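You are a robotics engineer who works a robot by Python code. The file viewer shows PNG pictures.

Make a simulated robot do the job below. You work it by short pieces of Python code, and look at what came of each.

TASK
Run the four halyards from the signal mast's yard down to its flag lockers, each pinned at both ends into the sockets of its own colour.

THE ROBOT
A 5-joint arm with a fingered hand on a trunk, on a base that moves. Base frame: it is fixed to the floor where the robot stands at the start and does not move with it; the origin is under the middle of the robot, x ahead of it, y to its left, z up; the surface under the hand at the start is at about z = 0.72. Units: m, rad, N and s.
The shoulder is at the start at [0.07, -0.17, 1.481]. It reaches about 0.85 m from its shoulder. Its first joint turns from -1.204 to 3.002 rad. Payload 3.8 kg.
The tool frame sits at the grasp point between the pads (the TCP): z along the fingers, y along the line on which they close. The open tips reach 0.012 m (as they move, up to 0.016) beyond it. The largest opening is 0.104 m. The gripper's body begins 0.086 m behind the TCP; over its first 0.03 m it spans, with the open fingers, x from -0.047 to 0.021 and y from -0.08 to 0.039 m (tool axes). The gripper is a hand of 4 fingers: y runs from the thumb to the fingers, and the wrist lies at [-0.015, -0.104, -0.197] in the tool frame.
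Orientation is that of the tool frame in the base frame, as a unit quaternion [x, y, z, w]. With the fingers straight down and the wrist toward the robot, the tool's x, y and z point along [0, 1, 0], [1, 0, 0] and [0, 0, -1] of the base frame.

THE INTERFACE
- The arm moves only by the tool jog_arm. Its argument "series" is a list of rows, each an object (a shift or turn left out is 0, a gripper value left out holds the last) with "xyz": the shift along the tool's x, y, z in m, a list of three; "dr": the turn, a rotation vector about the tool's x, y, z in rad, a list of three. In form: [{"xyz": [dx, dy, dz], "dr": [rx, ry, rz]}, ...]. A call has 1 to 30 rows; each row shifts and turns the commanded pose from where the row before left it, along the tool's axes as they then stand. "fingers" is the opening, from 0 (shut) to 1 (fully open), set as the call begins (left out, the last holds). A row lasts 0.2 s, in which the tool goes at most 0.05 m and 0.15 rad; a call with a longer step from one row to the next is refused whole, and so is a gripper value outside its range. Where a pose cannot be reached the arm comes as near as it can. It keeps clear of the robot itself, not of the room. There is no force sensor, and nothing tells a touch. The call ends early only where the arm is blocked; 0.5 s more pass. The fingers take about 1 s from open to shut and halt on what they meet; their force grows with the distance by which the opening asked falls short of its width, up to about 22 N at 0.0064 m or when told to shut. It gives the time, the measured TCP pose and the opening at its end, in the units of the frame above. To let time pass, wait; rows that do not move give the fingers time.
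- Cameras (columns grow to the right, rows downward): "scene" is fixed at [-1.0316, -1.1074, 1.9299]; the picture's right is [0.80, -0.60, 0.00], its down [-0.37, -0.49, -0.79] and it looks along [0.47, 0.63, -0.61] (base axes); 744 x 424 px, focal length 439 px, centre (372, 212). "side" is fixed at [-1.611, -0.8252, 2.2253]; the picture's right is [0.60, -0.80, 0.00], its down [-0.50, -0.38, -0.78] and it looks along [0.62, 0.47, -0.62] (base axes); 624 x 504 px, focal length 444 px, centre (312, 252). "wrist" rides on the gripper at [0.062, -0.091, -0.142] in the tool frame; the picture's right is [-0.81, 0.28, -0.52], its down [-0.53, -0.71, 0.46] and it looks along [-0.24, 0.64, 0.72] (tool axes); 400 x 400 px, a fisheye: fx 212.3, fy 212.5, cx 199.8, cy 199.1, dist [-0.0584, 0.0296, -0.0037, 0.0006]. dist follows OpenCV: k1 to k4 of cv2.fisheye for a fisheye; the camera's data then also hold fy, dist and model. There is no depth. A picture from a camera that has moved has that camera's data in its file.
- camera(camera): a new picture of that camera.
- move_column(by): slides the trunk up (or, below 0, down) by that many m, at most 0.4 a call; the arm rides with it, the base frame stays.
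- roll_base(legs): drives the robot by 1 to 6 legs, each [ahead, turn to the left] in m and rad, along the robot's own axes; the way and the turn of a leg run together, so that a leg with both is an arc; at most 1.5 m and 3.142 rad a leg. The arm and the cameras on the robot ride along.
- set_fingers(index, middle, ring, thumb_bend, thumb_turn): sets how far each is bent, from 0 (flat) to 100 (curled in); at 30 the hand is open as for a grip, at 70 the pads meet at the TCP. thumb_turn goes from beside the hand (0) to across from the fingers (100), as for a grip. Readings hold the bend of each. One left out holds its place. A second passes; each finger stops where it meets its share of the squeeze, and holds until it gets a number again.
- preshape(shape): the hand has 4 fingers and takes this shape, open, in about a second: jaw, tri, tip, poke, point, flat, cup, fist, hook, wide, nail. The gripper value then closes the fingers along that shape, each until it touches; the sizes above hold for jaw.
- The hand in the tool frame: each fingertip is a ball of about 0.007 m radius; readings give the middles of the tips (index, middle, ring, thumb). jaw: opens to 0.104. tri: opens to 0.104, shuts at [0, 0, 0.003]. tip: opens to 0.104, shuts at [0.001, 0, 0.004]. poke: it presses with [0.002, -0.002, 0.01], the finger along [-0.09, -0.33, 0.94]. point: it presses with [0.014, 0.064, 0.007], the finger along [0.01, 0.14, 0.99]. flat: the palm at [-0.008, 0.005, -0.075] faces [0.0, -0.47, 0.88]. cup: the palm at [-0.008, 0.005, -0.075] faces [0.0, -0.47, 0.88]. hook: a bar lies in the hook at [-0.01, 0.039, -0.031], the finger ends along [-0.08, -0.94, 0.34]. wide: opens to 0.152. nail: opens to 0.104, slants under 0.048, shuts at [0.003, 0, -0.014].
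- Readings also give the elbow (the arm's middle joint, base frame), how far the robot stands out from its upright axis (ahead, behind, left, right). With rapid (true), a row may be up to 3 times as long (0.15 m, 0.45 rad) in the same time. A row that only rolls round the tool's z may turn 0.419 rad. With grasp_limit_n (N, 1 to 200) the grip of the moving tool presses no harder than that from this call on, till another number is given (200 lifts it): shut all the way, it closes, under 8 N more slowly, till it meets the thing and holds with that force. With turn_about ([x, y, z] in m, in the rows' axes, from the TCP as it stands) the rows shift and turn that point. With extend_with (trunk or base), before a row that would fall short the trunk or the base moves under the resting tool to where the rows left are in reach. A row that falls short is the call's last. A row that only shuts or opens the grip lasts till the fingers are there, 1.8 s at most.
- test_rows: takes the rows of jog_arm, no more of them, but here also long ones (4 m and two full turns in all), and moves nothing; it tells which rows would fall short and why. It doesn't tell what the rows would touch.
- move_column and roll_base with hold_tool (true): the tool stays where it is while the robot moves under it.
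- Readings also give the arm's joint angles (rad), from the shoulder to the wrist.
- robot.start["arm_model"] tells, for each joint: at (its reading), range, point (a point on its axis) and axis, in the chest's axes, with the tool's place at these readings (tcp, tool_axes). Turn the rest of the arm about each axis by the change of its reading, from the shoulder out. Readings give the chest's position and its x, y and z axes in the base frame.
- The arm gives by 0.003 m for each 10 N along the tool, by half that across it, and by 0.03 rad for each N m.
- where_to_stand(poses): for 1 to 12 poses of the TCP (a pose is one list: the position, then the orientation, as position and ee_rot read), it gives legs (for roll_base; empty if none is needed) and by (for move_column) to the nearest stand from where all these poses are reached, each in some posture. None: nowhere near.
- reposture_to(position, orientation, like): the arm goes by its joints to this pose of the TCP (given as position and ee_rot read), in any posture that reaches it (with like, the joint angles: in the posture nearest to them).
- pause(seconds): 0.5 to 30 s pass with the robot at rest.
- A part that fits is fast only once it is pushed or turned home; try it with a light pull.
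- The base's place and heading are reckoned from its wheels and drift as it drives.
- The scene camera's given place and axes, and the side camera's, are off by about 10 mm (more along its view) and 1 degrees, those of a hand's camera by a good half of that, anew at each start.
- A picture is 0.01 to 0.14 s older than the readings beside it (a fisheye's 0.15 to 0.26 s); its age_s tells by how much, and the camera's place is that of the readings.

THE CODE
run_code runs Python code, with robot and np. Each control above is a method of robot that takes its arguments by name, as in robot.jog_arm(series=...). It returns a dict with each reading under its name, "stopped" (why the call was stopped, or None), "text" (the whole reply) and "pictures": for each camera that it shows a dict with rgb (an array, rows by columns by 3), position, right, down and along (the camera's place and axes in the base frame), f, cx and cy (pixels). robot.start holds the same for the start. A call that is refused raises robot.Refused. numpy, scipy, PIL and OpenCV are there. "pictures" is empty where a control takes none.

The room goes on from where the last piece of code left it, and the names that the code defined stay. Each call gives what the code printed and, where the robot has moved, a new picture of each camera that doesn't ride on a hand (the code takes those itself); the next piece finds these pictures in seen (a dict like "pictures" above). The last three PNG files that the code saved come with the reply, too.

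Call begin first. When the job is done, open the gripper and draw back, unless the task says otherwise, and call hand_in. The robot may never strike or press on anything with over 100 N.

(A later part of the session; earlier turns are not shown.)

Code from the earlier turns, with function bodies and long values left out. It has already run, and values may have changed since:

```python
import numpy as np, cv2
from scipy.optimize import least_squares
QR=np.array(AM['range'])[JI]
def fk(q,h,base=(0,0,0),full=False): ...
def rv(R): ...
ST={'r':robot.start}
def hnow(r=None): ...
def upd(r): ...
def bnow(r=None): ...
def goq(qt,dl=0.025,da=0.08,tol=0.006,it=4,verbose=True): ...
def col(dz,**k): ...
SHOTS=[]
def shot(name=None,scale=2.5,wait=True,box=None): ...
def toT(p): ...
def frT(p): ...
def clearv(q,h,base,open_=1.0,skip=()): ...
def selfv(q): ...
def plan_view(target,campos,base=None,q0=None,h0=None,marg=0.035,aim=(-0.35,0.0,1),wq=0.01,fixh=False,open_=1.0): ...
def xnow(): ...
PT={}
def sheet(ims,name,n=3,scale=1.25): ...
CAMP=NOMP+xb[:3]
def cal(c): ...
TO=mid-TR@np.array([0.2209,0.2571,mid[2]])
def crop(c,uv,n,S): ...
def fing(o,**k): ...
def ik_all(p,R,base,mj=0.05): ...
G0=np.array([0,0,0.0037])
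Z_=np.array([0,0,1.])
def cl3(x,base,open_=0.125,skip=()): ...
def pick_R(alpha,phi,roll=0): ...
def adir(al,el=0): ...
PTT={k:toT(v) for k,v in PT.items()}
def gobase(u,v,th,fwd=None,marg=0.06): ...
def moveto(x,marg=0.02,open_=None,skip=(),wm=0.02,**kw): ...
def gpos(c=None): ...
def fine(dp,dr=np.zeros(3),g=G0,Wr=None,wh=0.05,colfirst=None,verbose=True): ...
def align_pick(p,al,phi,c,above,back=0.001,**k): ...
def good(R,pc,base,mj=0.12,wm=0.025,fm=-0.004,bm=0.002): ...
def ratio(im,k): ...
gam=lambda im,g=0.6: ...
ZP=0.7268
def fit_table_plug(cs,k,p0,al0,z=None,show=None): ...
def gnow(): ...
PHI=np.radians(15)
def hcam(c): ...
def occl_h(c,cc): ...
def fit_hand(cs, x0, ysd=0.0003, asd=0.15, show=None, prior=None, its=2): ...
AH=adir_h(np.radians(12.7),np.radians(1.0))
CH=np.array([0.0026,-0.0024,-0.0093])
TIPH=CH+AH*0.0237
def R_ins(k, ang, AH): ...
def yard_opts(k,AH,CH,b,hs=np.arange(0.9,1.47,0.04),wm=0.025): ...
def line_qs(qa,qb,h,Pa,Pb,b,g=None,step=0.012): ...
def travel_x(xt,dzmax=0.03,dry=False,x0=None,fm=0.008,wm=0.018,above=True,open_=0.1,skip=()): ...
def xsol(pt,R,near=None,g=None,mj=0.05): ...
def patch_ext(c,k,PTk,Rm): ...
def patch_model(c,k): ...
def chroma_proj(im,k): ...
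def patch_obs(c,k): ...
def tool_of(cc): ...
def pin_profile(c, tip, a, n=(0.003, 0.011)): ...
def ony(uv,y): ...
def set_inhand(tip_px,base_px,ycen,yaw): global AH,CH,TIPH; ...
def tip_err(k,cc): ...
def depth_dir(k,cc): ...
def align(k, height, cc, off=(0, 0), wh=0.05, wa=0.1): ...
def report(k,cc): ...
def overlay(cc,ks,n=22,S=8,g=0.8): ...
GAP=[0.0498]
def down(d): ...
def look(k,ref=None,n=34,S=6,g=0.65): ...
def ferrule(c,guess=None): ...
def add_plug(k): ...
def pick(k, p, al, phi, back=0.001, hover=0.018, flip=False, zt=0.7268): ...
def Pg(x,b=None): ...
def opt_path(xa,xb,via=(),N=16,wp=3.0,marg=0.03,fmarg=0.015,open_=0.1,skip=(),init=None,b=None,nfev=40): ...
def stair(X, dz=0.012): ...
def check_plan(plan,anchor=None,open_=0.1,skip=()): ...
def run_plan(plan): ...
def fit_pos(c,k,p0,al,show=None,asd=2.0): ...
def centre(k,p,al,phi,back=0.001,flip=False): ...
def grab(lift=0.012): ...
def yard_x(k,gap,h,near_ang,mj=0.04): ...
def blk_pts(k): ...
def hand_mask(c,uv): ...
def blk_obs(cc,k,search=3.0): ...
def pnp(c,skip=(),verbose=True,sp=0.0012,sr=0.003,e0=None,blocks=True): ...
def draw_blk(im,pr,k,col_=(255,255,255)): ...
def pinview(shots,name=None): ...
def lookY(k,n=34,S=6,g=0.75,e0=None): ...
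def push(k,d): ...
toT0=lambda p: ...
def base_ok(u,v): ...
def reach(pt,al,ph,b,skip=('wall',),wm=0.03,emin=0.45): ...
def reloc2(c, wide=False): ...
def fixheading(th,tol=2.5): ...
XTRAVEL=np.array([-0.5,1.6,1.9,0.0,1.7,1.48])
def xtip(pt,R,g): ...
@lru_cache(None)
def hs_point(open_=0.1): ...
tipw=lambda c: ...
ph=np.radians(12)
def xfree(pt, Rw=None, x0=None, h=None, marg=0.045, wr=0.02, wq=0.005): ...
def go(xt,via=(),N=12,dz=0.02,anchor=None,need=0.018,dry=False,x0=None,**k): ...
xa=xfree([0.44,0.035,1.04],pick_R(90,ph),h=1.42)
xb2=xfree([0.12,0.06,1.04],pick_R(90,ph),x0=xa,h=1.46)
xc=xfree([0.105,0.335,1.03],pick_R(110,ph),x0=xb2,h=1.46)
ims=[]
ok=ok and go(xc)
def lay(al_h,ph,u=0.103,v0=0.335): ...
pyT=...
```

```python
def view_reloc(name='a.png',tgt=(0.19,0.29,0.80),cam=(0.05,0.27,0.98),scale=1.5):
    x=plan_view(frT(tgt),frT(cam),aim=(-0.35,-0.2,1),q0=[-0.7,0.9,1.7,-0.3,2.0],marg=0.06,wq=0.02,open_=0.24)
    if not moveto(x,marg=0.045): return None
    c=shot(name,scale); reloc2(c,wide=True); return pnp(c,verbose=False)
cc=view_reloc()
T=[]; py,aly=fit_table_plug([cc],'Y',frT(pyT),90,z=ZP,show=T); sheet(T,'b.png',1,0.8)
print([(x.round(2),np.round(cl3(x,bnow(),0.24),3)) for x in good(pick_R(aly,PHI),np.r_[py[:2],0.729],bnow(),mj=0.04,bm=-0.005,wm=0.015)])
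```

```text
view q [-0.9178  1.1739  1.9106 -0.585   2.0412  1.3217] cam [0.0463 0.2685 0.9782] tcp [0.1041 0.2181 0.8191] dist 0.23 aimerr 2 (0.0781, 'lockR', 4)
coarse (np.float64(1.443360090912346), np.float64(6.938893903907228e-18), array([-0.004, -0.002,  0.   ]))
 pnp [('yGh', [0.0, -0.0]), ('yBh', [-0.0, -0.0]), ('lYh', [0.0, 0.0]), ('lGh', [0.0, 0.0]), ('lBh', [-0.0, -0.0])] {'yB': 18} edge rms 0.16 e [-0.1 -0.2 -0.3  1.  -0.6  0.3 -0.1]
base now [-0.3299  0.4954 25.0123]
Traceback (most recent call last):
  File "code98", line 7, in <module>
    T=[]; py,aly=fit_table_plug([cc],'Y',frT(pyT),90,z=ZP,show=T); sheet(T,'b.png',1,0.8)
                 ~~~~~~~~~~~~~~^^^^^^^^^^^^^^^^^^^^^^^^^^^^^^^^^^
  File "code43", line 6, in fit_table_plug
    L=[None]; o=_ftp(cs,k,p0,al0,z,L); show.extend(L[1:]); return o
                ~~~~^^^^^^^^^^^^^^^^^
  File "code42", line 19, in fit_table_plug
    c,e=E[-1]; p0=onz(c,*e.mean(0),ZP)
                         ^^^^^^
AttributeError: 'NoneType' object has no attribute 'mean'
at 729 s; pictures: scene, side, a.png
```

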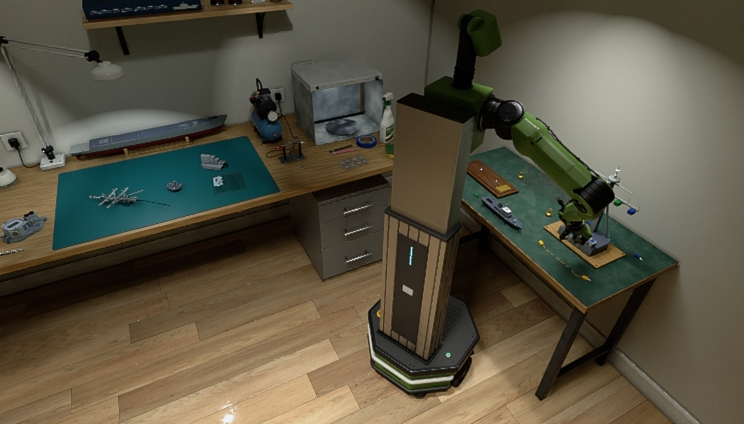

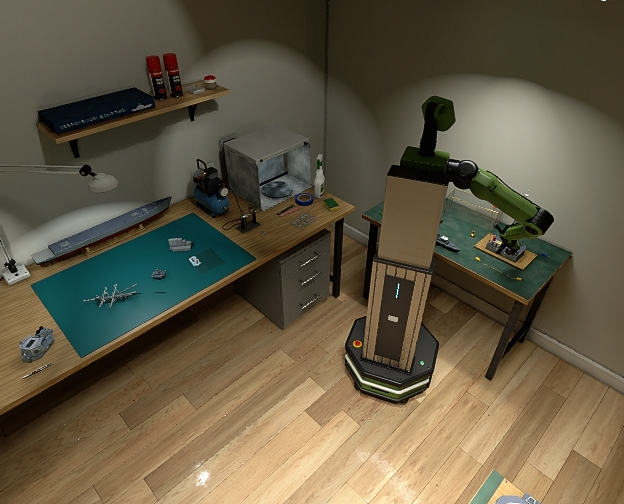

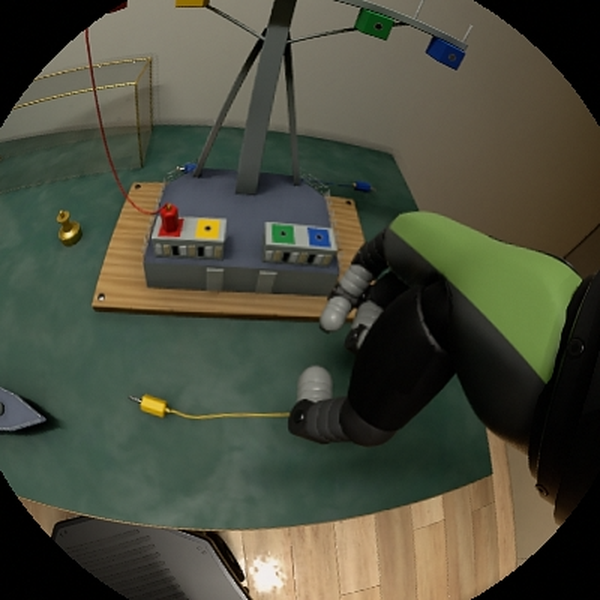

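```python
def sil(c,k,uv,rad,frac=None,open_px=3):
    S=4;n=int(rad);u0,v0=int(uv[0])-n,int(uv[1])-n
    M=np.array([[S,0,-S*u0],[0,S,-S*v0]],float); cr=ratio(np.maximum(cv2.warpAffine(c['rgb'].astype(np.float32),M,(2*n*S,2*n*S),flags=cv2.INTER_LINEAR),0),k)
    cb=cv2.GaussianBlur(cr,(0,0),2*S); m_=n*S//2; top=cb[m_:-m_,m_:-m_].max(); bg=max(0,np.median(cr)); th=bg+(frac or {'R':0.55,'Y':0.72,'G':0.55,'B':0.5}[k])*(top-bg)
    m=(cr>th).astype(np.uint8); m=cv2.morphologyEx(m,cv2.MORPH_OPEN,cv2.getStructuringElement(cv2.MORPH_ELLIPSE,(open_px*S+1,open_px*S+1)))
    cs,_=cv2.findContours(m,cv2.RETR_EXTERNAL,cv2.CHAIN_APPROX_NONE)
    cs=[q for q in cs if cv2.contourArea(q)>25*S*S]
    if not cs: return None
    q=max(cs,key=lambda q:cv2.pointPolygonTest(q,(float(n*S),float(n*S)),True))
    return q[::3,0,:]/S+[u0,v0]
T=[]; py,aly=fit_table_plug([cc],'Y',frT(pyT),85,z=ZP,show=T); sheet(T,'b.png',1,0.8)
for a_ in (aly,aly+8,aly+15): print(a_,[(x.round(2),np.round(cl3(x,bnow(),0.24),3)) for x in good(pick_R(a_,PHI),np.r_[py[:2],0.729],bnow(),mj=0.04,bm=-0.005,wm=0.015)])
```

```text
plug [0.0949 0.3255 0.7269] alpha 77.3 res 0.42
77.3426801595681 []
85.3426801595681 [(array([-0.83,  1.1 ,  2.23, -0.79,  1.66,  1.16]), array([0.002, 0.012, 0.1  , 0.179]))]
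92.3426801595681 [(array([-0.86,  1.17,  2.19, -0.66,  1.64,  1.16]), array([0.002, 0.012, 0.105, 0.18 ]))]
at 729 s; pictures: b.png
```

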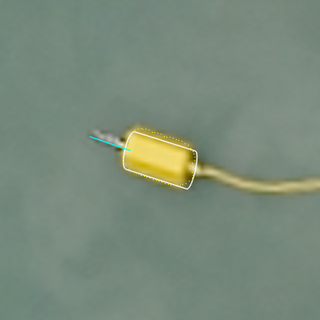

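```python
def centre(k,p,al,phi,back=0.001,flip=False,alh=None):
    alh=al-180*flip if alh is None else alh
    c=shot(); p,_=fit_pos(c,k,p,al,T)
    align_pick(p,alh,phi,c,0.7375,back=back,verbose=False)
    c=shot(); p,_=fit_pos(c,k,p,al,T); e=gpos(c)[0]-p+back*adir(np.radians(alh))
    if np.linalg.norm(e[:2])>0.0015:
        align_pick(p,alh,phi,c,0.7375,back=back,verbose=False); c=shot(); p,_=fit_pos(c,k,p,al,T)
    return p,c
T=[]
if pick('Y',py,85,PHI) is not None:
    py,c=centre('Y',py,aly,PHI,alh=85); T=T[-1:]
    print(grab()); T=[T[0],T[1],T[3]]
sheet(T,'a.png',3,0.9)
```

```text
plug [0.0951 0.3258 0.7269] alpha 79.0 hand minus plug [-0.7  2.7 21.3]
plug [0.0963 0.3247 0.7269] alpha 83.2 hand minus plug [-0.3  0.  10.7]
touch w 0.0245 tips [ 0.0021  0.0199 -0.0142  0.002  -0.0198 -0.0148] g [0.0953 0.326  0.7283] 0.7281 h 1.1624
shut w 0.0085 tips [ 0.0042  0.0103 -0.0141  0.0029 -0.0141 -0.015 ] g [0.0944 0.3247 0.7271] 0.7277 h 1.1624
up w 0.006 tips [ 0.0043  0.0091 -0.0131  0.0031 -0.013  -0.0158] g [0.095  0.3261 0.7464] 0.7476 h 1.1798
True
at 743 s; pictures: scene, side, a.png
```

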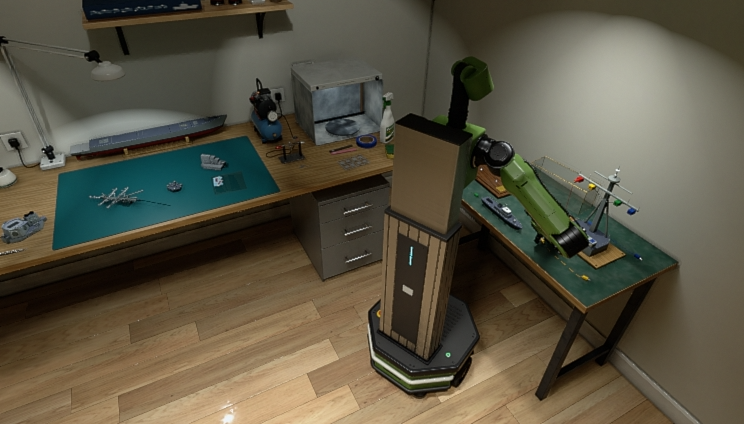

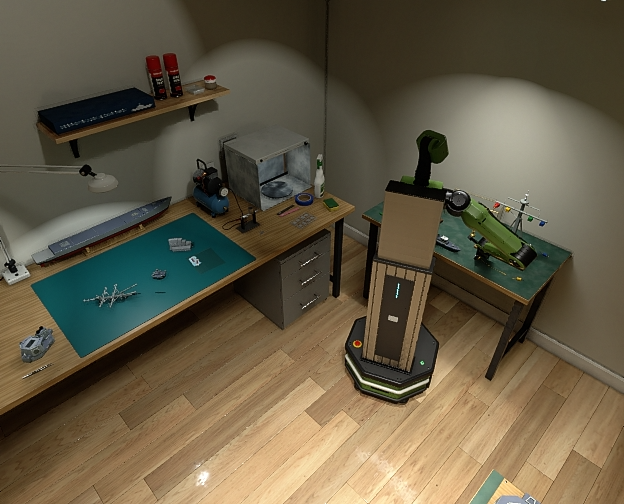

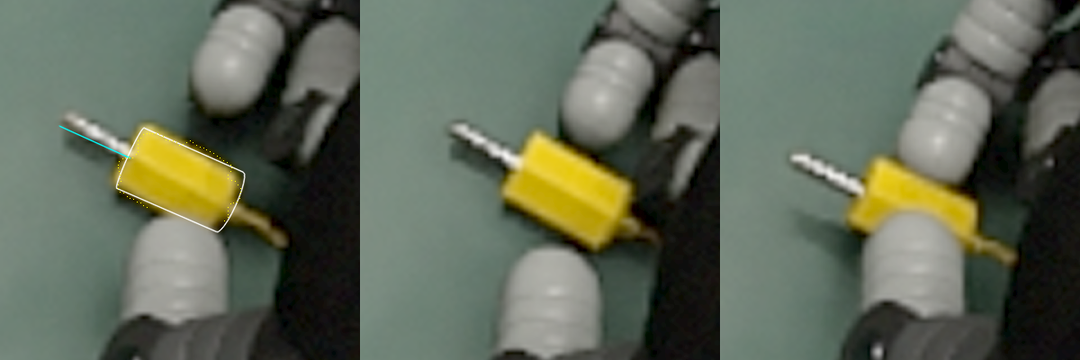

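```python
def to_locker(k,theta,td,hover=0.045):
    L=PTT[k]; td=np.array(td)
    xa=xfree([0.11,0.24,0.90],pick_R(100,PHI),h=hnow()+0.14)
    if not go(xa,via=[list(gnow()+[0,-0.01,0.04])],N=8): return False
    xb_=xfree([0.115,0.26,1.03],pick_R(110,PHI),h=1.45)
    if not go(xb_,N=6): return False
    xc=xsol([*td,1.025],R_ins(k,45,AH),near=np.array([-0.4,1.5,2.3,0.2,-0.3,1.2]))
    if xc is None: xc=xfree([*td,1.025],R_ins(k,45,AH),x0=[-0.4,1.5,2.3,0.2,-0.3,1.2],wr=0.05)
    if not go(xc,via=[[0.125,(0.26+td[1])/2,1.04]],N=16): return False
    upd(robot.pause(seconds=3)); col(-0.067)
    R=R_ins(k,theta,AH); pe=PT[k]+hover*Z_-R@TIPH; xe=xsol(toT(pe+R@G0),R,near=np.array([-0.65,1.25,1.5,0.9,-0.5,1.2])); e=toT(Pg(xe))
    via=[[*(td+(e[:2]-td)*0.28),0.915],[*(td+(e[:2]-td)*0.6),0.878]]
    return go(xe,via=via,N=14,dz=0.008,need=0.008,fmarg=0.012)
for th in (30,38,45):
    R=R_ins('lY',th,AH); print(th,[(x.round(2),np.round(cl3(x,bnow(),0.1),3),np.round(cl3(x,bnow(),0.2,('lockL',)),3)) for x in ik_all(PT['lY']-0.016*Z_-R@TIPH,R,bnow())])
ok=to_locker('lY',38,[0.128,0.492]); print(ok)
c=shot('a.png',2); cc=pnp(c); report('lY',cc); t0,ax,nr=pinview(SHOTS[-1:],'b.png'); print(c['tips'][[0,3]])
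```

```text
30 [(array([-0.62,  1.2 ,  1.48,  0.89, -0.55,  1.16]), array([0.001, 0.016, 0.027, 0.311]), array([0.003, 0.019, 0.027, 0.311]))]
38 [(array([-0.62,  1.31,  1.44,  1.04, -0.52,  1.13]), array([0.001, 0.016, 0.017, 0.322]), array([0.003, 0.023, 0.017, 0.322]))]
45 [(array([-0.62,  1.4 ,  1.41,  1.17, -0.49,  1.1 ]), array([0.001, 0.016, 0.014, 0.329]), array([0.003, 0.025, 0.014, 0.329]))]
xfree [-0.92  1.22  1.86 -0.31  1.58  1.38] [0.11 0.24 0.9 ] att 4.0 [0.119 0.111 0.218 0.243]
plan: legs 12 clear [0.014 0.025 0.114 0.179] box [0.094 0.24  0.742] [0.11  0.324 0.904] 
NOT CLEAR
False
 pnp [('lYp', [0.0, -0.1]), ('lGp', [-0.4, -0.3]), ('lBp', [0.5, 1.3])] {} edge rms 0.00 e [-0.6  0.   0.4  0.2 -0.2 -1.4  0. ]
 tip: gap -51.7  depth -133.36  across -45.63 mm | tilt depth -1.7 across -57.2 deg
[[ 0.0043  0.0091 -0.0131]
 [ 0.0031 -0.013  -0.0158]]
at 743 s; pictures: scene, side, a.png, b.png
```

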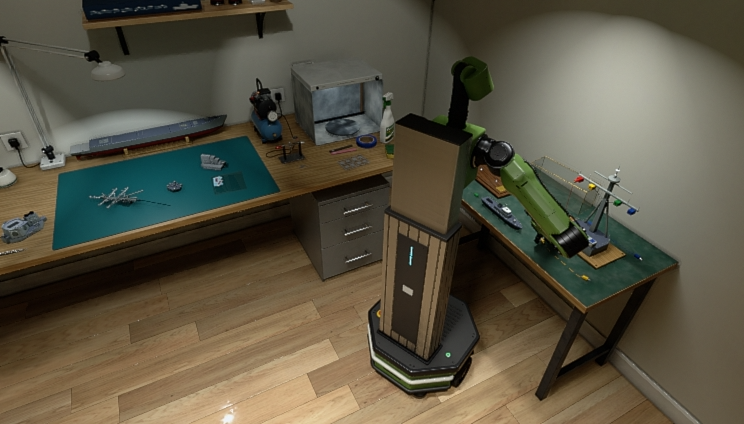

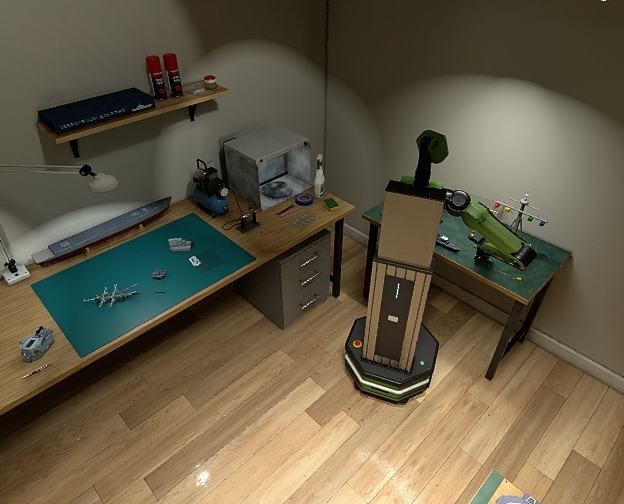

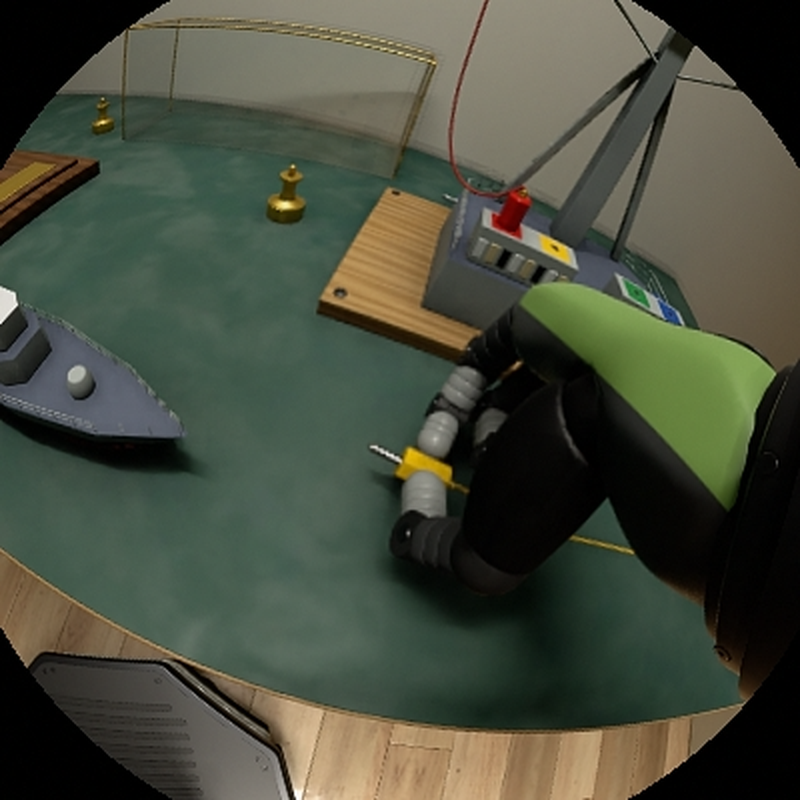

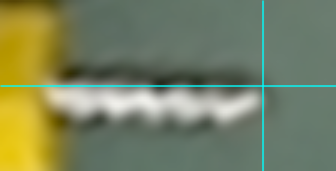

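```python
col(0.04)
ok=to_locker('lY',33,[0.128,0.492]); print(ok)
if ok:
    fing(0,grasp_limit_n=20); c=shot('a.png',2); cc=pnp(c); report('lY',cc); t0,ax,nr=pinview(SHOTS[-1:],'b.png'); print(c['tips'][[0,3]])
```

```text
xfree [-0.91  1.21  1.85 -0.3   1.57  1.39] [0.11 0.24 0.9 ] att 4.0 [0.119 0.111 0.218 0.243]
plan: legs 10 clear [0.054 0.065 0.149 0.179] box [0.095 0.24  0.782] [0.11  0.325 0.904] 
xfree [-1.    1.48  1.74  0.15  1.69  1.48] [0.115 0.26  1.029] att 10.0 [0.116 0.105 0.206 0.278]
plan: legs 6 clear [0.115 0.103 0.204 0.243] box [0.111 0.242 0.9  ] [0.115 0.26  1.023] 
plan: legs 12 clear [0.105 0.104 0.134 0.218] box [0.113 0.26  1.003] [0.128 0.492 1.059] 
plan: legs 4 clear [0.024 0.044 0.054 0.218] box [0.129 0.285 0.856] [0.214 0.492 0.959] 
True
 pnp [('yGh', [0.0, -0.0]), ('lYp', [0.4, 0.2]), ('lGh', [0.0, 0.1]), ('lBh', [-0.1, -0.1])] {'yY': 2} edge rms 0.05 e [-1.3  0.5 -0.1  1.1 -3.9 -1.3  0.1]
 tip: gap 44.7  depth -0.88  across 0.75 mm | tilt depth 0.3 across 0.2 deg
[[ 0.0066  0.0083 -0.0122]
 [ 0.0032 -0.0138 -0.0143]]
at 820 s; pictures: scene, side, a.png, b.png
```

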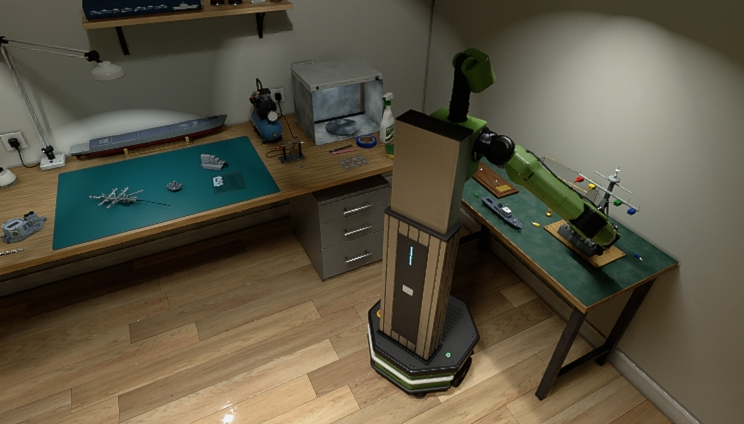

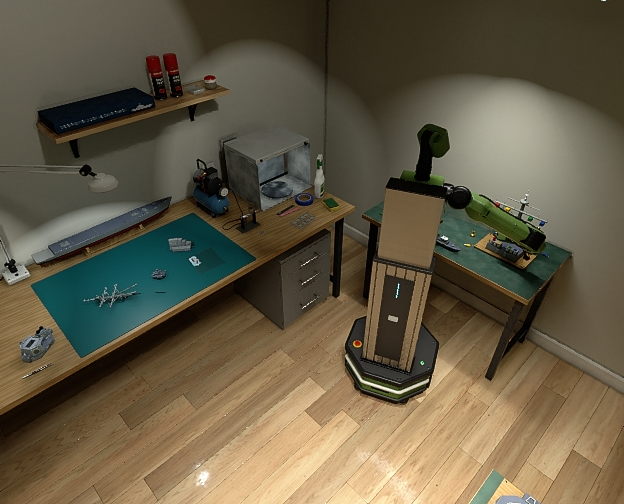

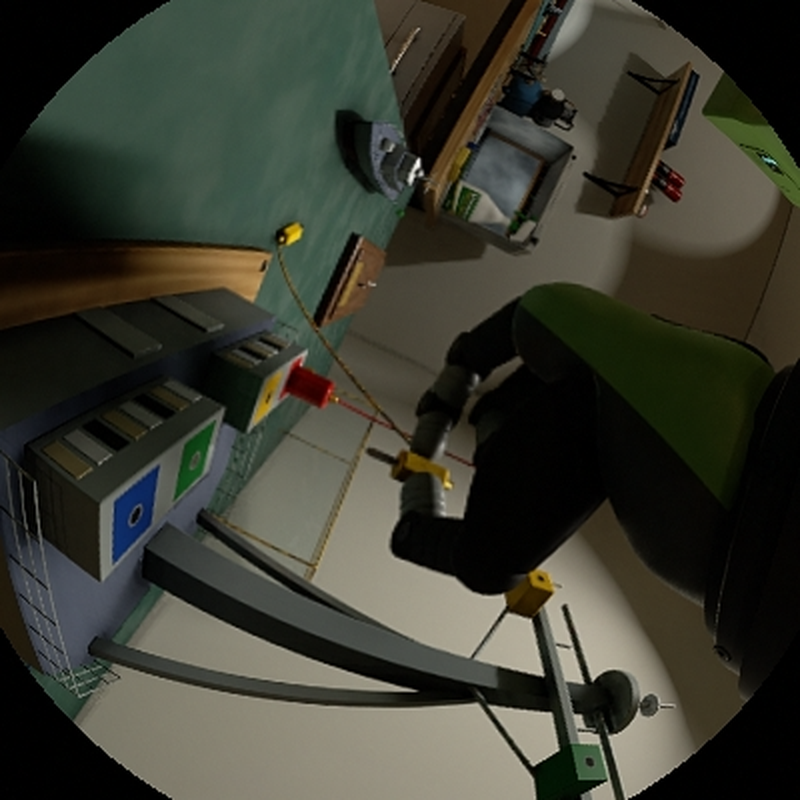

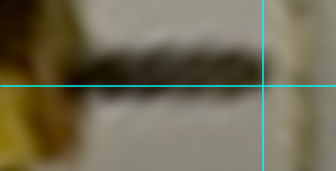

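```python
iref=[i for i,s in enumerate(SHOTS) if abs(s['h']-1.26)<0.004 and abs(s['q'][4]+0.65)<0.05][:2]; print(iref)
upd(robot.pause(seconds=2)); c=shot()
ims=[]
for s in (SHOTS[iref[-1]],SHOTS[-3],c):
    im,pr=crop(hcam(s),np.array([210,222]),45,4.6); im=gam(im,0.55)
    for t in s['tips'][[0,3]]: cv2.circle(im,tuple(pr(t).astype(int)),int(4.6*212*0.007/np.linalg.norm(t-CAMP)),(0,255,255))
    ims.append(im); print(s['tips'][[0,3]].ravel()*1000)
sheet(ims,'a.png',3,1); print(ST['r']['bend'],ST['r']['width'])
```

```text
[83, 84]
[  3.3   9.7 -13.2   2.6 -12.7 -15. ]
[  4.3   9.1 -13.1   3.1 -13.  -15.8]
[  4.    7.7 -12.7   3.3 -13.6 -14.4]
[75.0, 100.0, 100.0, 50.0, 100.0] 0.0044
at 823 s; pictures: scene, side, a.png
```

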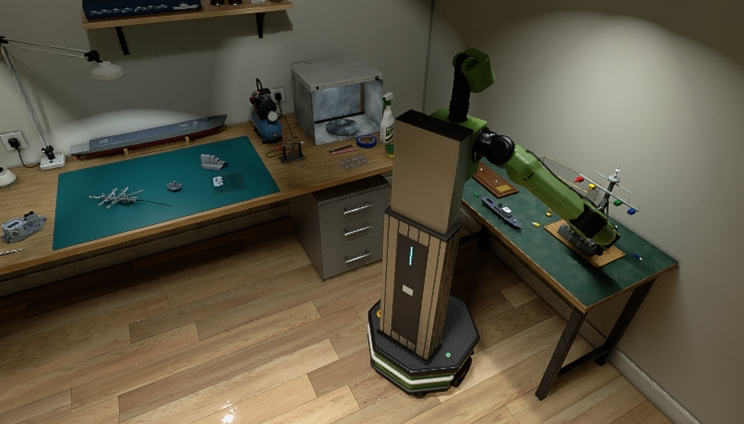

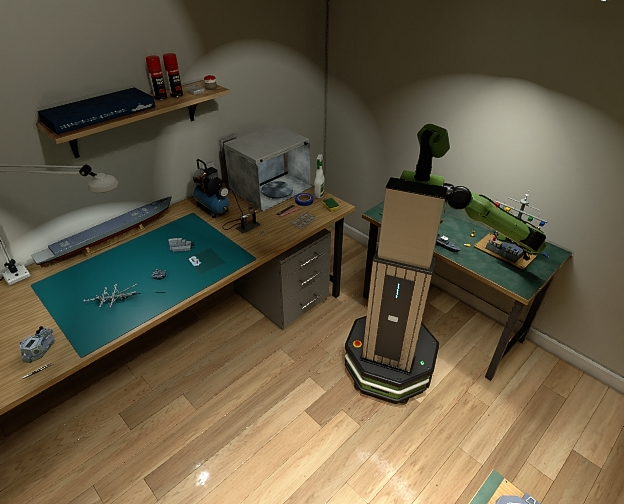

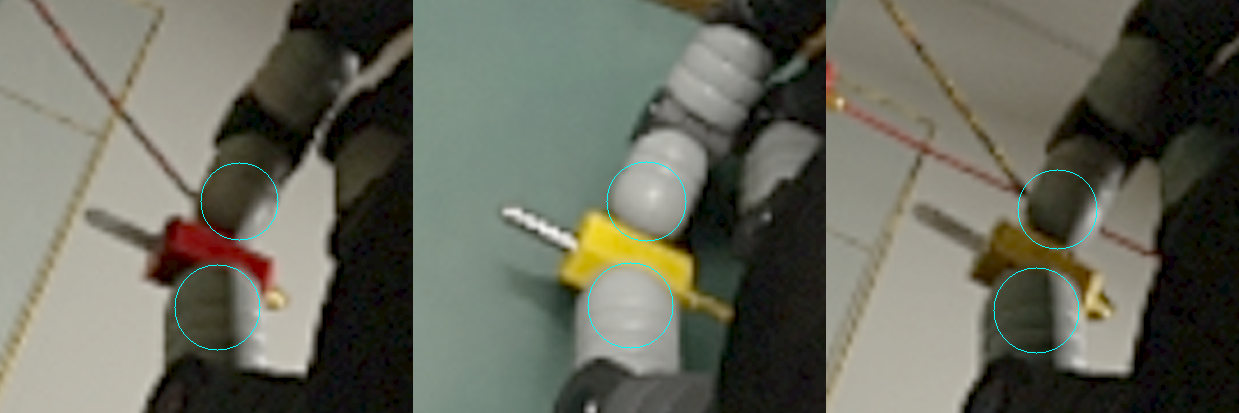

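```python
def pin_auto(c,verbose=True):
    # centre line and end of the pin from its contrast with the background on both sides
    im,s,w,t0,ax,nr=pin_profile(c,TIPH,AH); g=im.mean(2); cs=[];ss=[]
    off=0
    for s0 in np.arange(-13.5,-2.4,1.0):
        col_=im[:,np.abs(s-s0)<=0.5].mean(1); cen=off
        for _ in range(4):
            lo=col_[np.abs(w-(cen-4))<=0.6].mean(0) if cen-4>-7 else col_[:3].mean(0); hi=col_[np.abs(w-(cen+4))<=0.6].mean(0) if cen+4<7 else col_[-3:].mean(0)
            bg=lo+(hi-lo)*np.clip((w-cen+4)/8,0,1)[:,None]; d=(bg-col_).mean(1); d=np.clip(d,0,None)*(np.abs(w-cen)<3.3); d=np.minimum(d,0.7*d.max()); cen=(d*w).sum()/max(d.sum(),1e-6)
        cs.append(cen); ss.append(s0)
    k=np.polyfit(ss,cs,1); r=np.std(np.array(cs)-np.polyval(k,ss))
    prof=np.array([g[np.abs(w-np.polyval(k,x))<=0.8,j].mean() for j,x in enumerate(s)]); bgv=prof[s>3.5].mean(); fg=prof[(s>-4.5)&(s<-2)].mean(); m=(s>=-2)&(s<=3.5)
    end=-2+0.25*np.clip((prof[m]-bgv)/(fg-bgv),0,1).sum()
    if verbose: print('pin: end %.2f  w tip %.2f  w base %.2f  scatter %.2f'%(end,np.polyval(k,end),np.polyval(k,-16.5),r))
    return t0+end*ax+np.polyval(k,end)*nr,t0-16.5*ax+np.polyval(k,-16.5)*nr
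pin_auto(SHOTS[-1]); upd(robot.pause(seconds=4)); c=shot(); tp,bp=pin_auto(c); pinview(SHOTS[-2:],'b.png')
tp_r,bp_r=pin_auto(SHOTS[84]); print('red ref',tp_r,ferrule(SHOTS[84]),np.linalg.norm(tp_r-ferrule(SHOTS[84])))
for s in (SHOTS[84],SHOTS[-2],c): x_=fit_hand([s],np.r_[CH,np.radians(13),0.03,0],its=2)
```

```text
pin: end -0.14  w tip 1.56  w base 0.19  scatter 0.04
pin: end 0.20  w tip 1.38  w base 0.18  scatter 0.04
pin: end 0.75  w tip 0.33  w base 0.17  scatter 0.07
red ref [183.3113 223.1088] [225.2023 241.6241] 45.800354202145755
centre [ 2.17 -2.11 -7.42] phi,yaw,roll [ 7.  -1.6  4.2] tip [25.64 -2.76 -4.53] px [183.98 222.96] cost 253
centre [ 2.08 -1.93 -5.18] phi,yaw,roll [16.3  9.3  0.1] tip [24.47  1.92  1.38] px [183.65 221.82] cost 223
centre [ 1.65 -1.96 -5.61] phi,yaw,roll [12.1  6.   2.2] tip [24.64  0.53 -0.68] px [184.1  222.11] cost 220
at 827 s; pictures: scene, side, b.png
```

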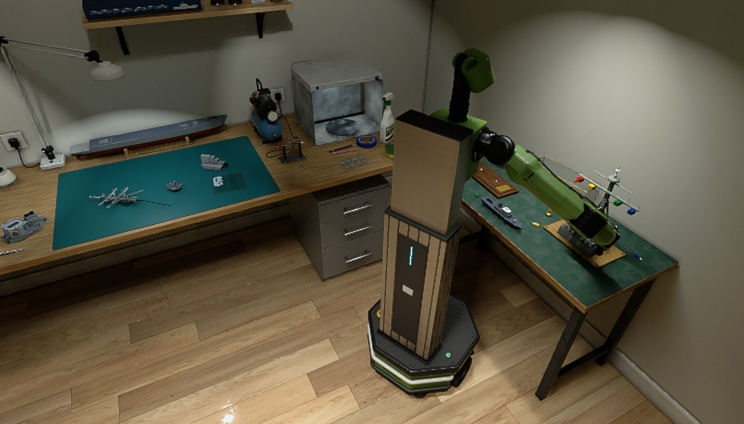

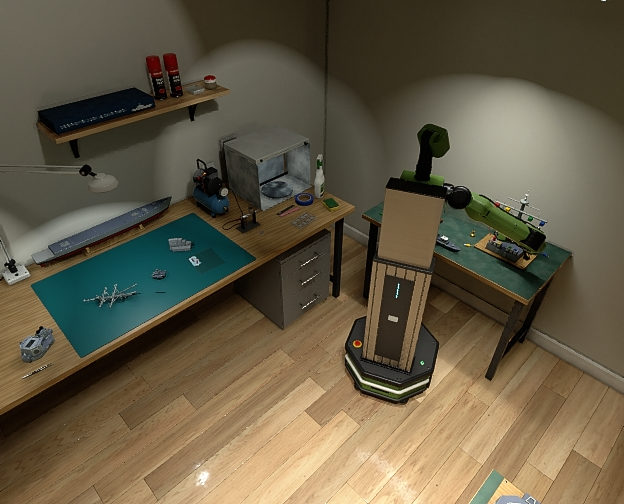

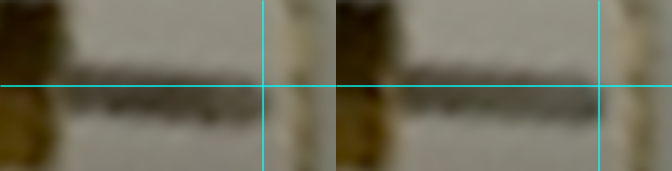

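```python
TP=[]
for i in range(3): c=shot(); TP.append(pin_auto(c))
tp,bp=np.mean(TP,0); set_inhand(tp,bp,-0.0027,4.0)
def align_loop(k,height,n=4,tol=0.0004,**kw):
    cc=pnp(SHOTS[-1],verbose=False); r_=report(k,cc)
    for i in range(n):
        if i>0 and np.abs(r_[1:]).max()<tol: break
        align(k,height,cc,**kw); c=shot(); cc=pnp(c,e0=cc['e'],verbose=False); r_=report(k,cc)
    return cc,r_
cc,r_=align_loop('lY',0.045); pin_auto(SHOTS[-1]); GAP[0]=r_[0]; print(cl3(xnow()-[0,0,0,0,0,0.061],bnow(),0.1))
T=overlay(cc,['lY'],34,6)
down(GAP[0]-0.002); look('lY'); down(0.003); look('lY'); down(0.003); look('lY')
sheet(T,'a.png',4,0.8)
```

```text
pin: end 0.23  w tip 1.37  w base 0.20  scatter 0.04
pin: end 0.21  w tip 1.38  w base 0.20  scatter 0.04
pin: end 0.23  w tip 1.36  w base 0.21  scatter 0.04
in hand: tip [25.11 -1.06 -2.83] phi 10.6 yaw 3.9 centre [ 2.07 -2.68 -7.15]
 tip: gap 44.4  depth -1.38  across -0.35 mm | tilt depth -0.4 across -3.7 deg
  fine dq [-0.0028 -0.0056  0.0066 -0.0055 -0.0724  0.0001] left [ 0.0011 -0.0002 -0.0003] [0.  0.  0.7]
 tip: gap 44.5  depth 0.44  across 0.36 mm | tilt depth -0.1 across 0.1 deg
  fine dq [-0.      0.0003 -0.0027  0.0067  0.0012  0.0002] left [ 0.0003  0.0002 -0.0004] [-0.   0.   0.2]
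 tip: gap 45.1  depth 0.31  across 0.58 mm | tilt depth -0.1 across 0.1 deg
  fine dq [-0.     -0.002  -0.0015  0.004  -0.0001  0.    ] left [ 0.0001  0.0001 -0.0001] [-0.  0.  0.]
 tip: gap 45.1  depth 0.24  across -0.44 mm | tilt depth 0.3 across 0.1 deg
  fine dq [-0.002   0.0047  0.0013 -0.0038  0.0037  0.    ] left [-0.     -0.0001 -0.    ] [ 0. -0.  0.]
 tip: gap 45.0  depth -0.06  across -0.10 mm | tilt depth -0.1 across -0.4 deg
pin: end -0.83  w tip -1.23  w base -0.16  scatter 0.06
(np.float64(-0.00034910998139842456), np.float64(0.015048431881369277), np.float64(0.020963415682545027), np.float64(0.31477014159496747))
gap 2.0 read [ 1.4 -0.6  2.2] tips [  3.5   8.  -12.7   2.5 -13.2 -15.2] w 0.0036
gap -1.0 read [ 1.9 -1.4 -1. ] tips [  2.2   8.6 -13.    1.9 -13.  -13.6] w 0.0038
gap -4.0 read [ 1.1 -0.8 -2.4] tips [  2.8   8.3 -12.5   1.9 -13.  -13.6] w 0.003
at 838 s; pictures: scene, side, a.png
```

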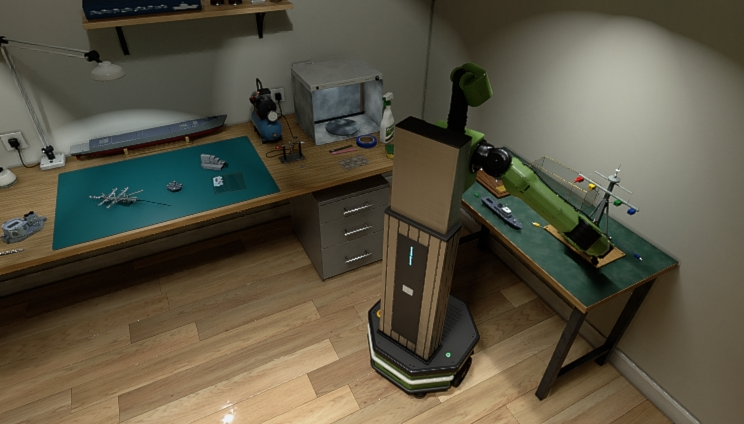

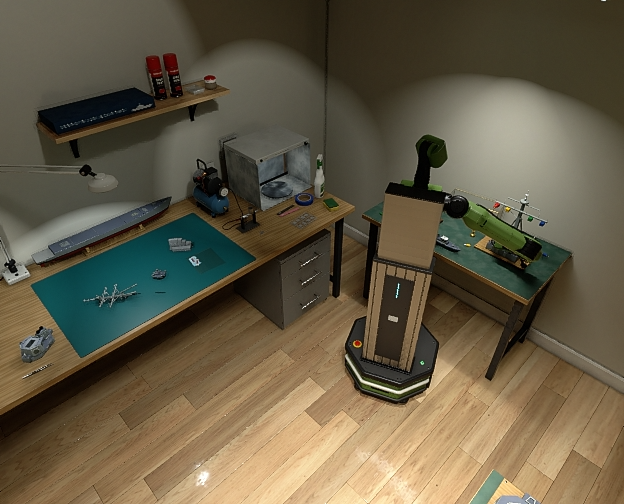

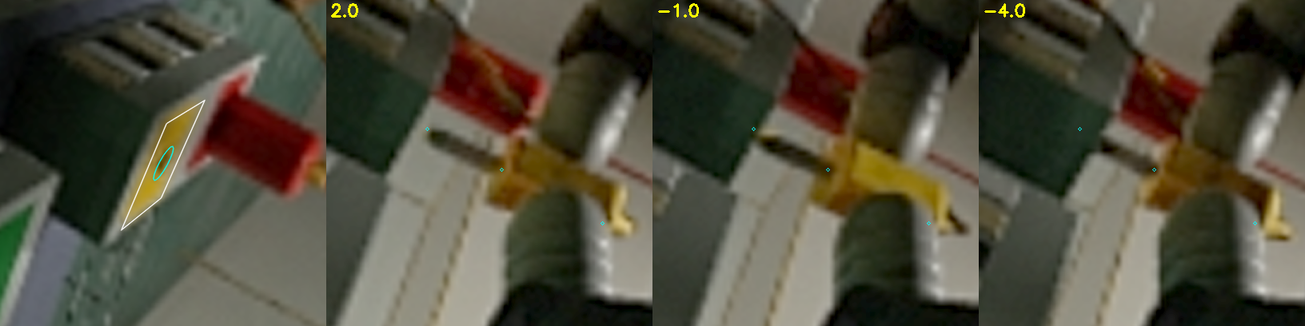

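```python
import inspect
T=[]; look('lY',n=30,S=8); down(0.002); look('lY',n=30,S=8); down(0.002); look('lY',n=30,S=8); sheet(T,'ins.png',3,1)
```

```text
gap -4.0 read [ 1.  -0.9 -2.4] tips [  2.8   8.3 -12.5   3.4 -13.3 -13. ] w 0.003
gap -6.0 read [ 0.  -0.  -4.5] tips [  4.1   7.3 -11.8   1.6 -13.2 -13.7] w 0.0024
gap -8.0 read [ 0.8  0.8 -8.4] tips [  4.1   7.3 -11.8   1.6 -13.2 -13.7] w 0.0015
at 842 s; pictures: scene, side, ins.png
```

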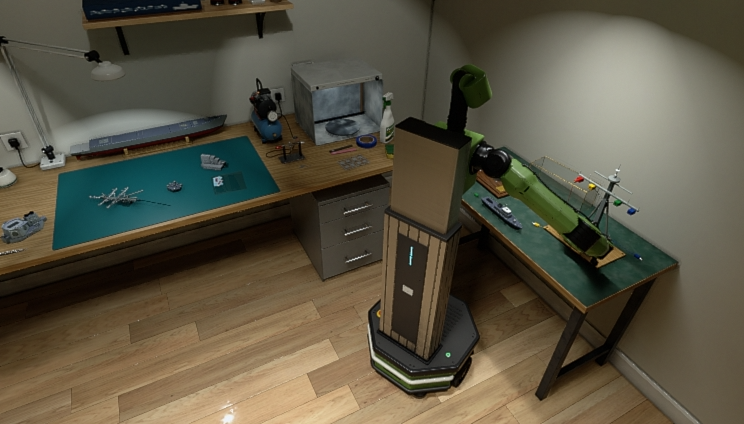

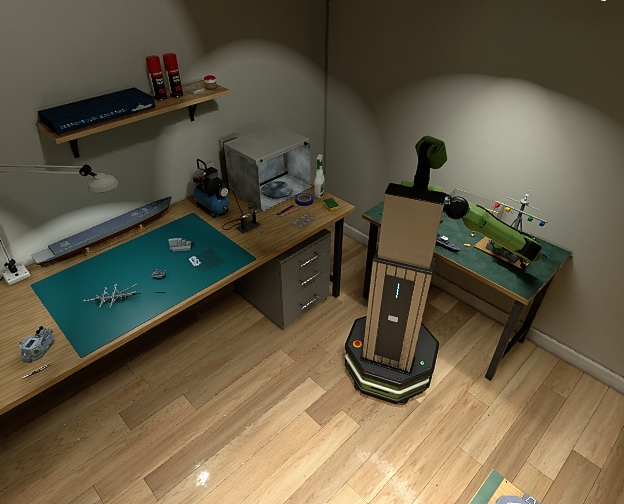

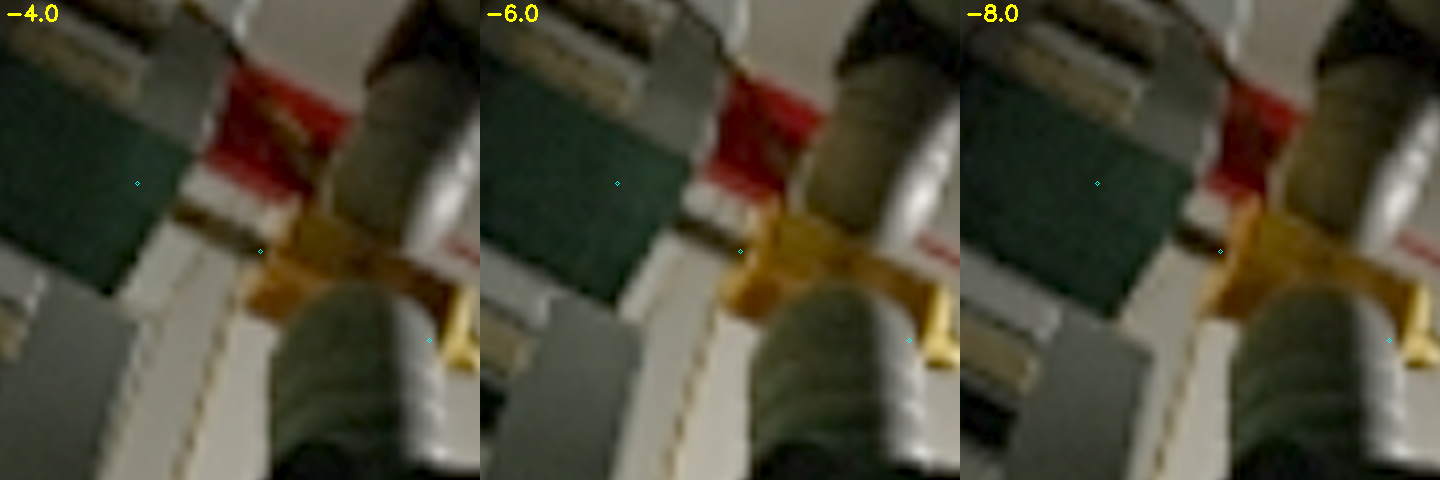

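```python
T=[]
for d in (0.003,0.003,0.002): down(d); look('lY',n=30,S=8)
sheet(T,'ins.png',3,1)
```

```text
gap -11.0 read [ 0.3  0.1 -9.8] tips [  4.1   7.3 -11.8   1.6 -13.2 -13.7] w 0.0017
gap -14.0 read [  1.3   0.2 -10.5] tips [  4.1   7.3 -11.8   1.  -12.6 -14.4] w 0.0015
gap -16.0 read [ -0.    1.2 -12.1] tips [  4.1   7.3 -11.8  -0.2 -12.4 -15.2] w 0.0015
at 845 s; pictures: scene, side, ins.png
```

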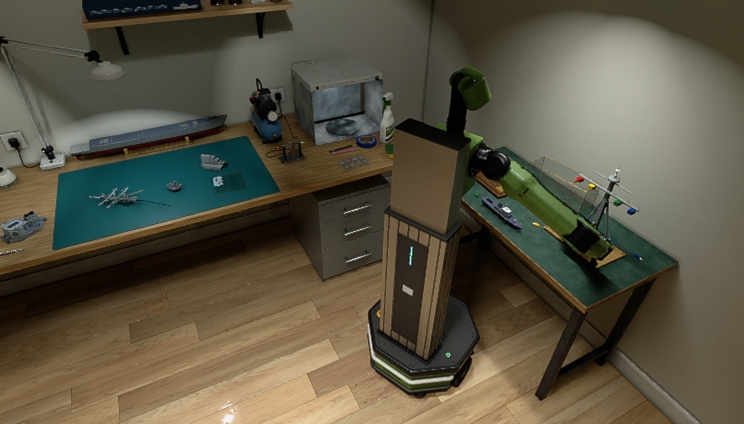

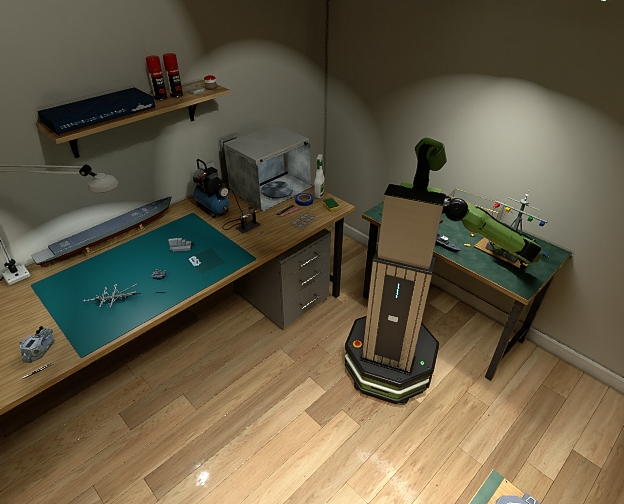

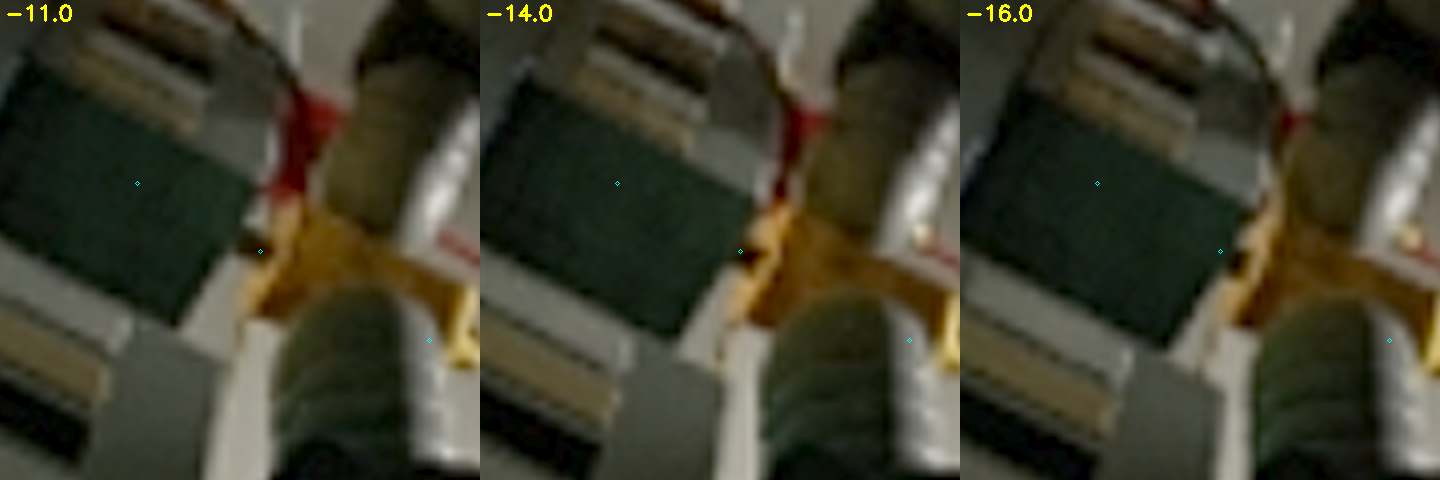

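```python
T=[]
for d in (0.0015,0.0015,0.0015): down(d); look('lY',n=30,S=8)
sheet(T,'ins.png',3,1)
```

```text
gap -17.5 read [  1.2   1.9 -15.1] tips [  4.1   7.3 -11.8  -0.2 -12.4 -15.2] w 0.0016
gap -19.0 read [  0.    0.3 -17.4] tips [  4.1   7.3 -11.8  -0.2 -12.4 -15.2] w 0.0017
gap -20.5 read [ -0.5   0.8 -16.1] tips [  4.    7.2 -12.1  -0.2 -12.4 -15.2] w 0.0016
at 848 s; pictures: scene, side, ins.png
```

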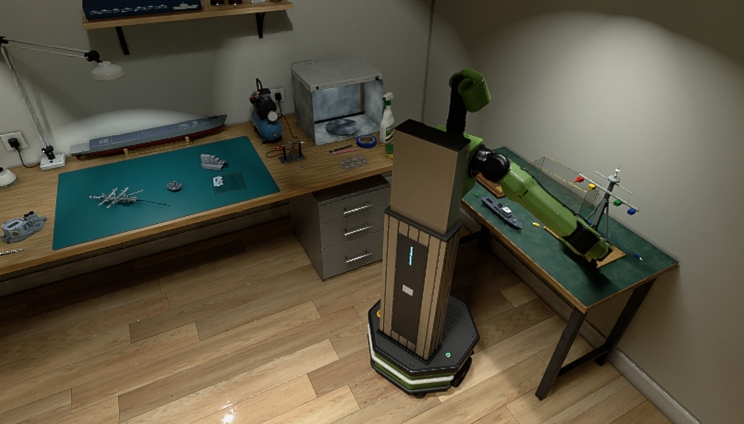

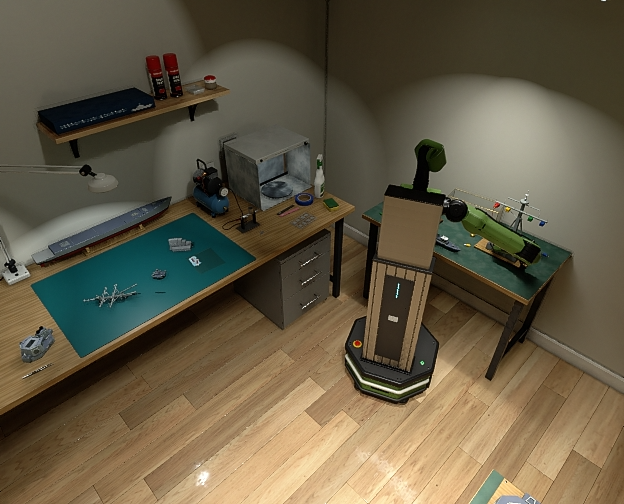

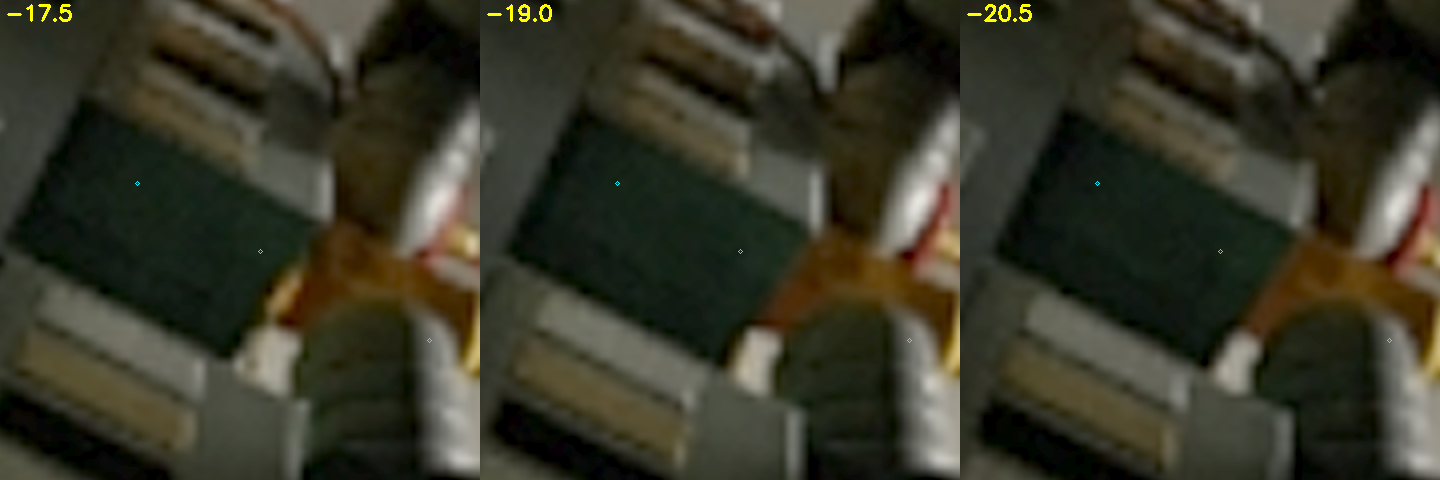

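```python
T=[]
down(0.001); look('lY',n=40,S=6)
down(-0.004); look('lY',n=40,S=6)
fing(0.22,grasp_limit_n=5); look('lY',n=40,S=6)
col(0.004)
p_,R_=tool_of(cal(SHOTS[-1])); back=-R_[:,2].copy(); back[2]=0; back/=np.linalg.norm(back); print(back)
fine(back*0.025,Wr=0.02*np.eye(3),wh=1)
c=shot('w.png',2)
sheet(T,'ins.png',3,1)
```

```text
gap -21.5 read [ -0.5   0.7 -16.3] tips [  4.    7.2 -12.1  -0.2 -12.4 -15.2] w 0.0015
gap -17.5 read [ -0.4   0.6 -15.7] tips [  4.2   8.4 -12.6   1.1 -12.9 -14.4] w 0.0015
gap -17.5 read [  1.9   0.1 -17.2] tips [  2.7  19.1 -14.3   3.6 -20.1 -15.1] w 0.0242
[-0.9126 -0.4089  0.    ]
  fine dq [-0.0335  0.0038 -0.0621  0.1508 -0.0249  0.0001] left [ 0.1121 -0.0009 -0.1373] [ 1.9 -0.3  4.2]
at 854 s; pictures: scene, side, w.png, ins.png
```

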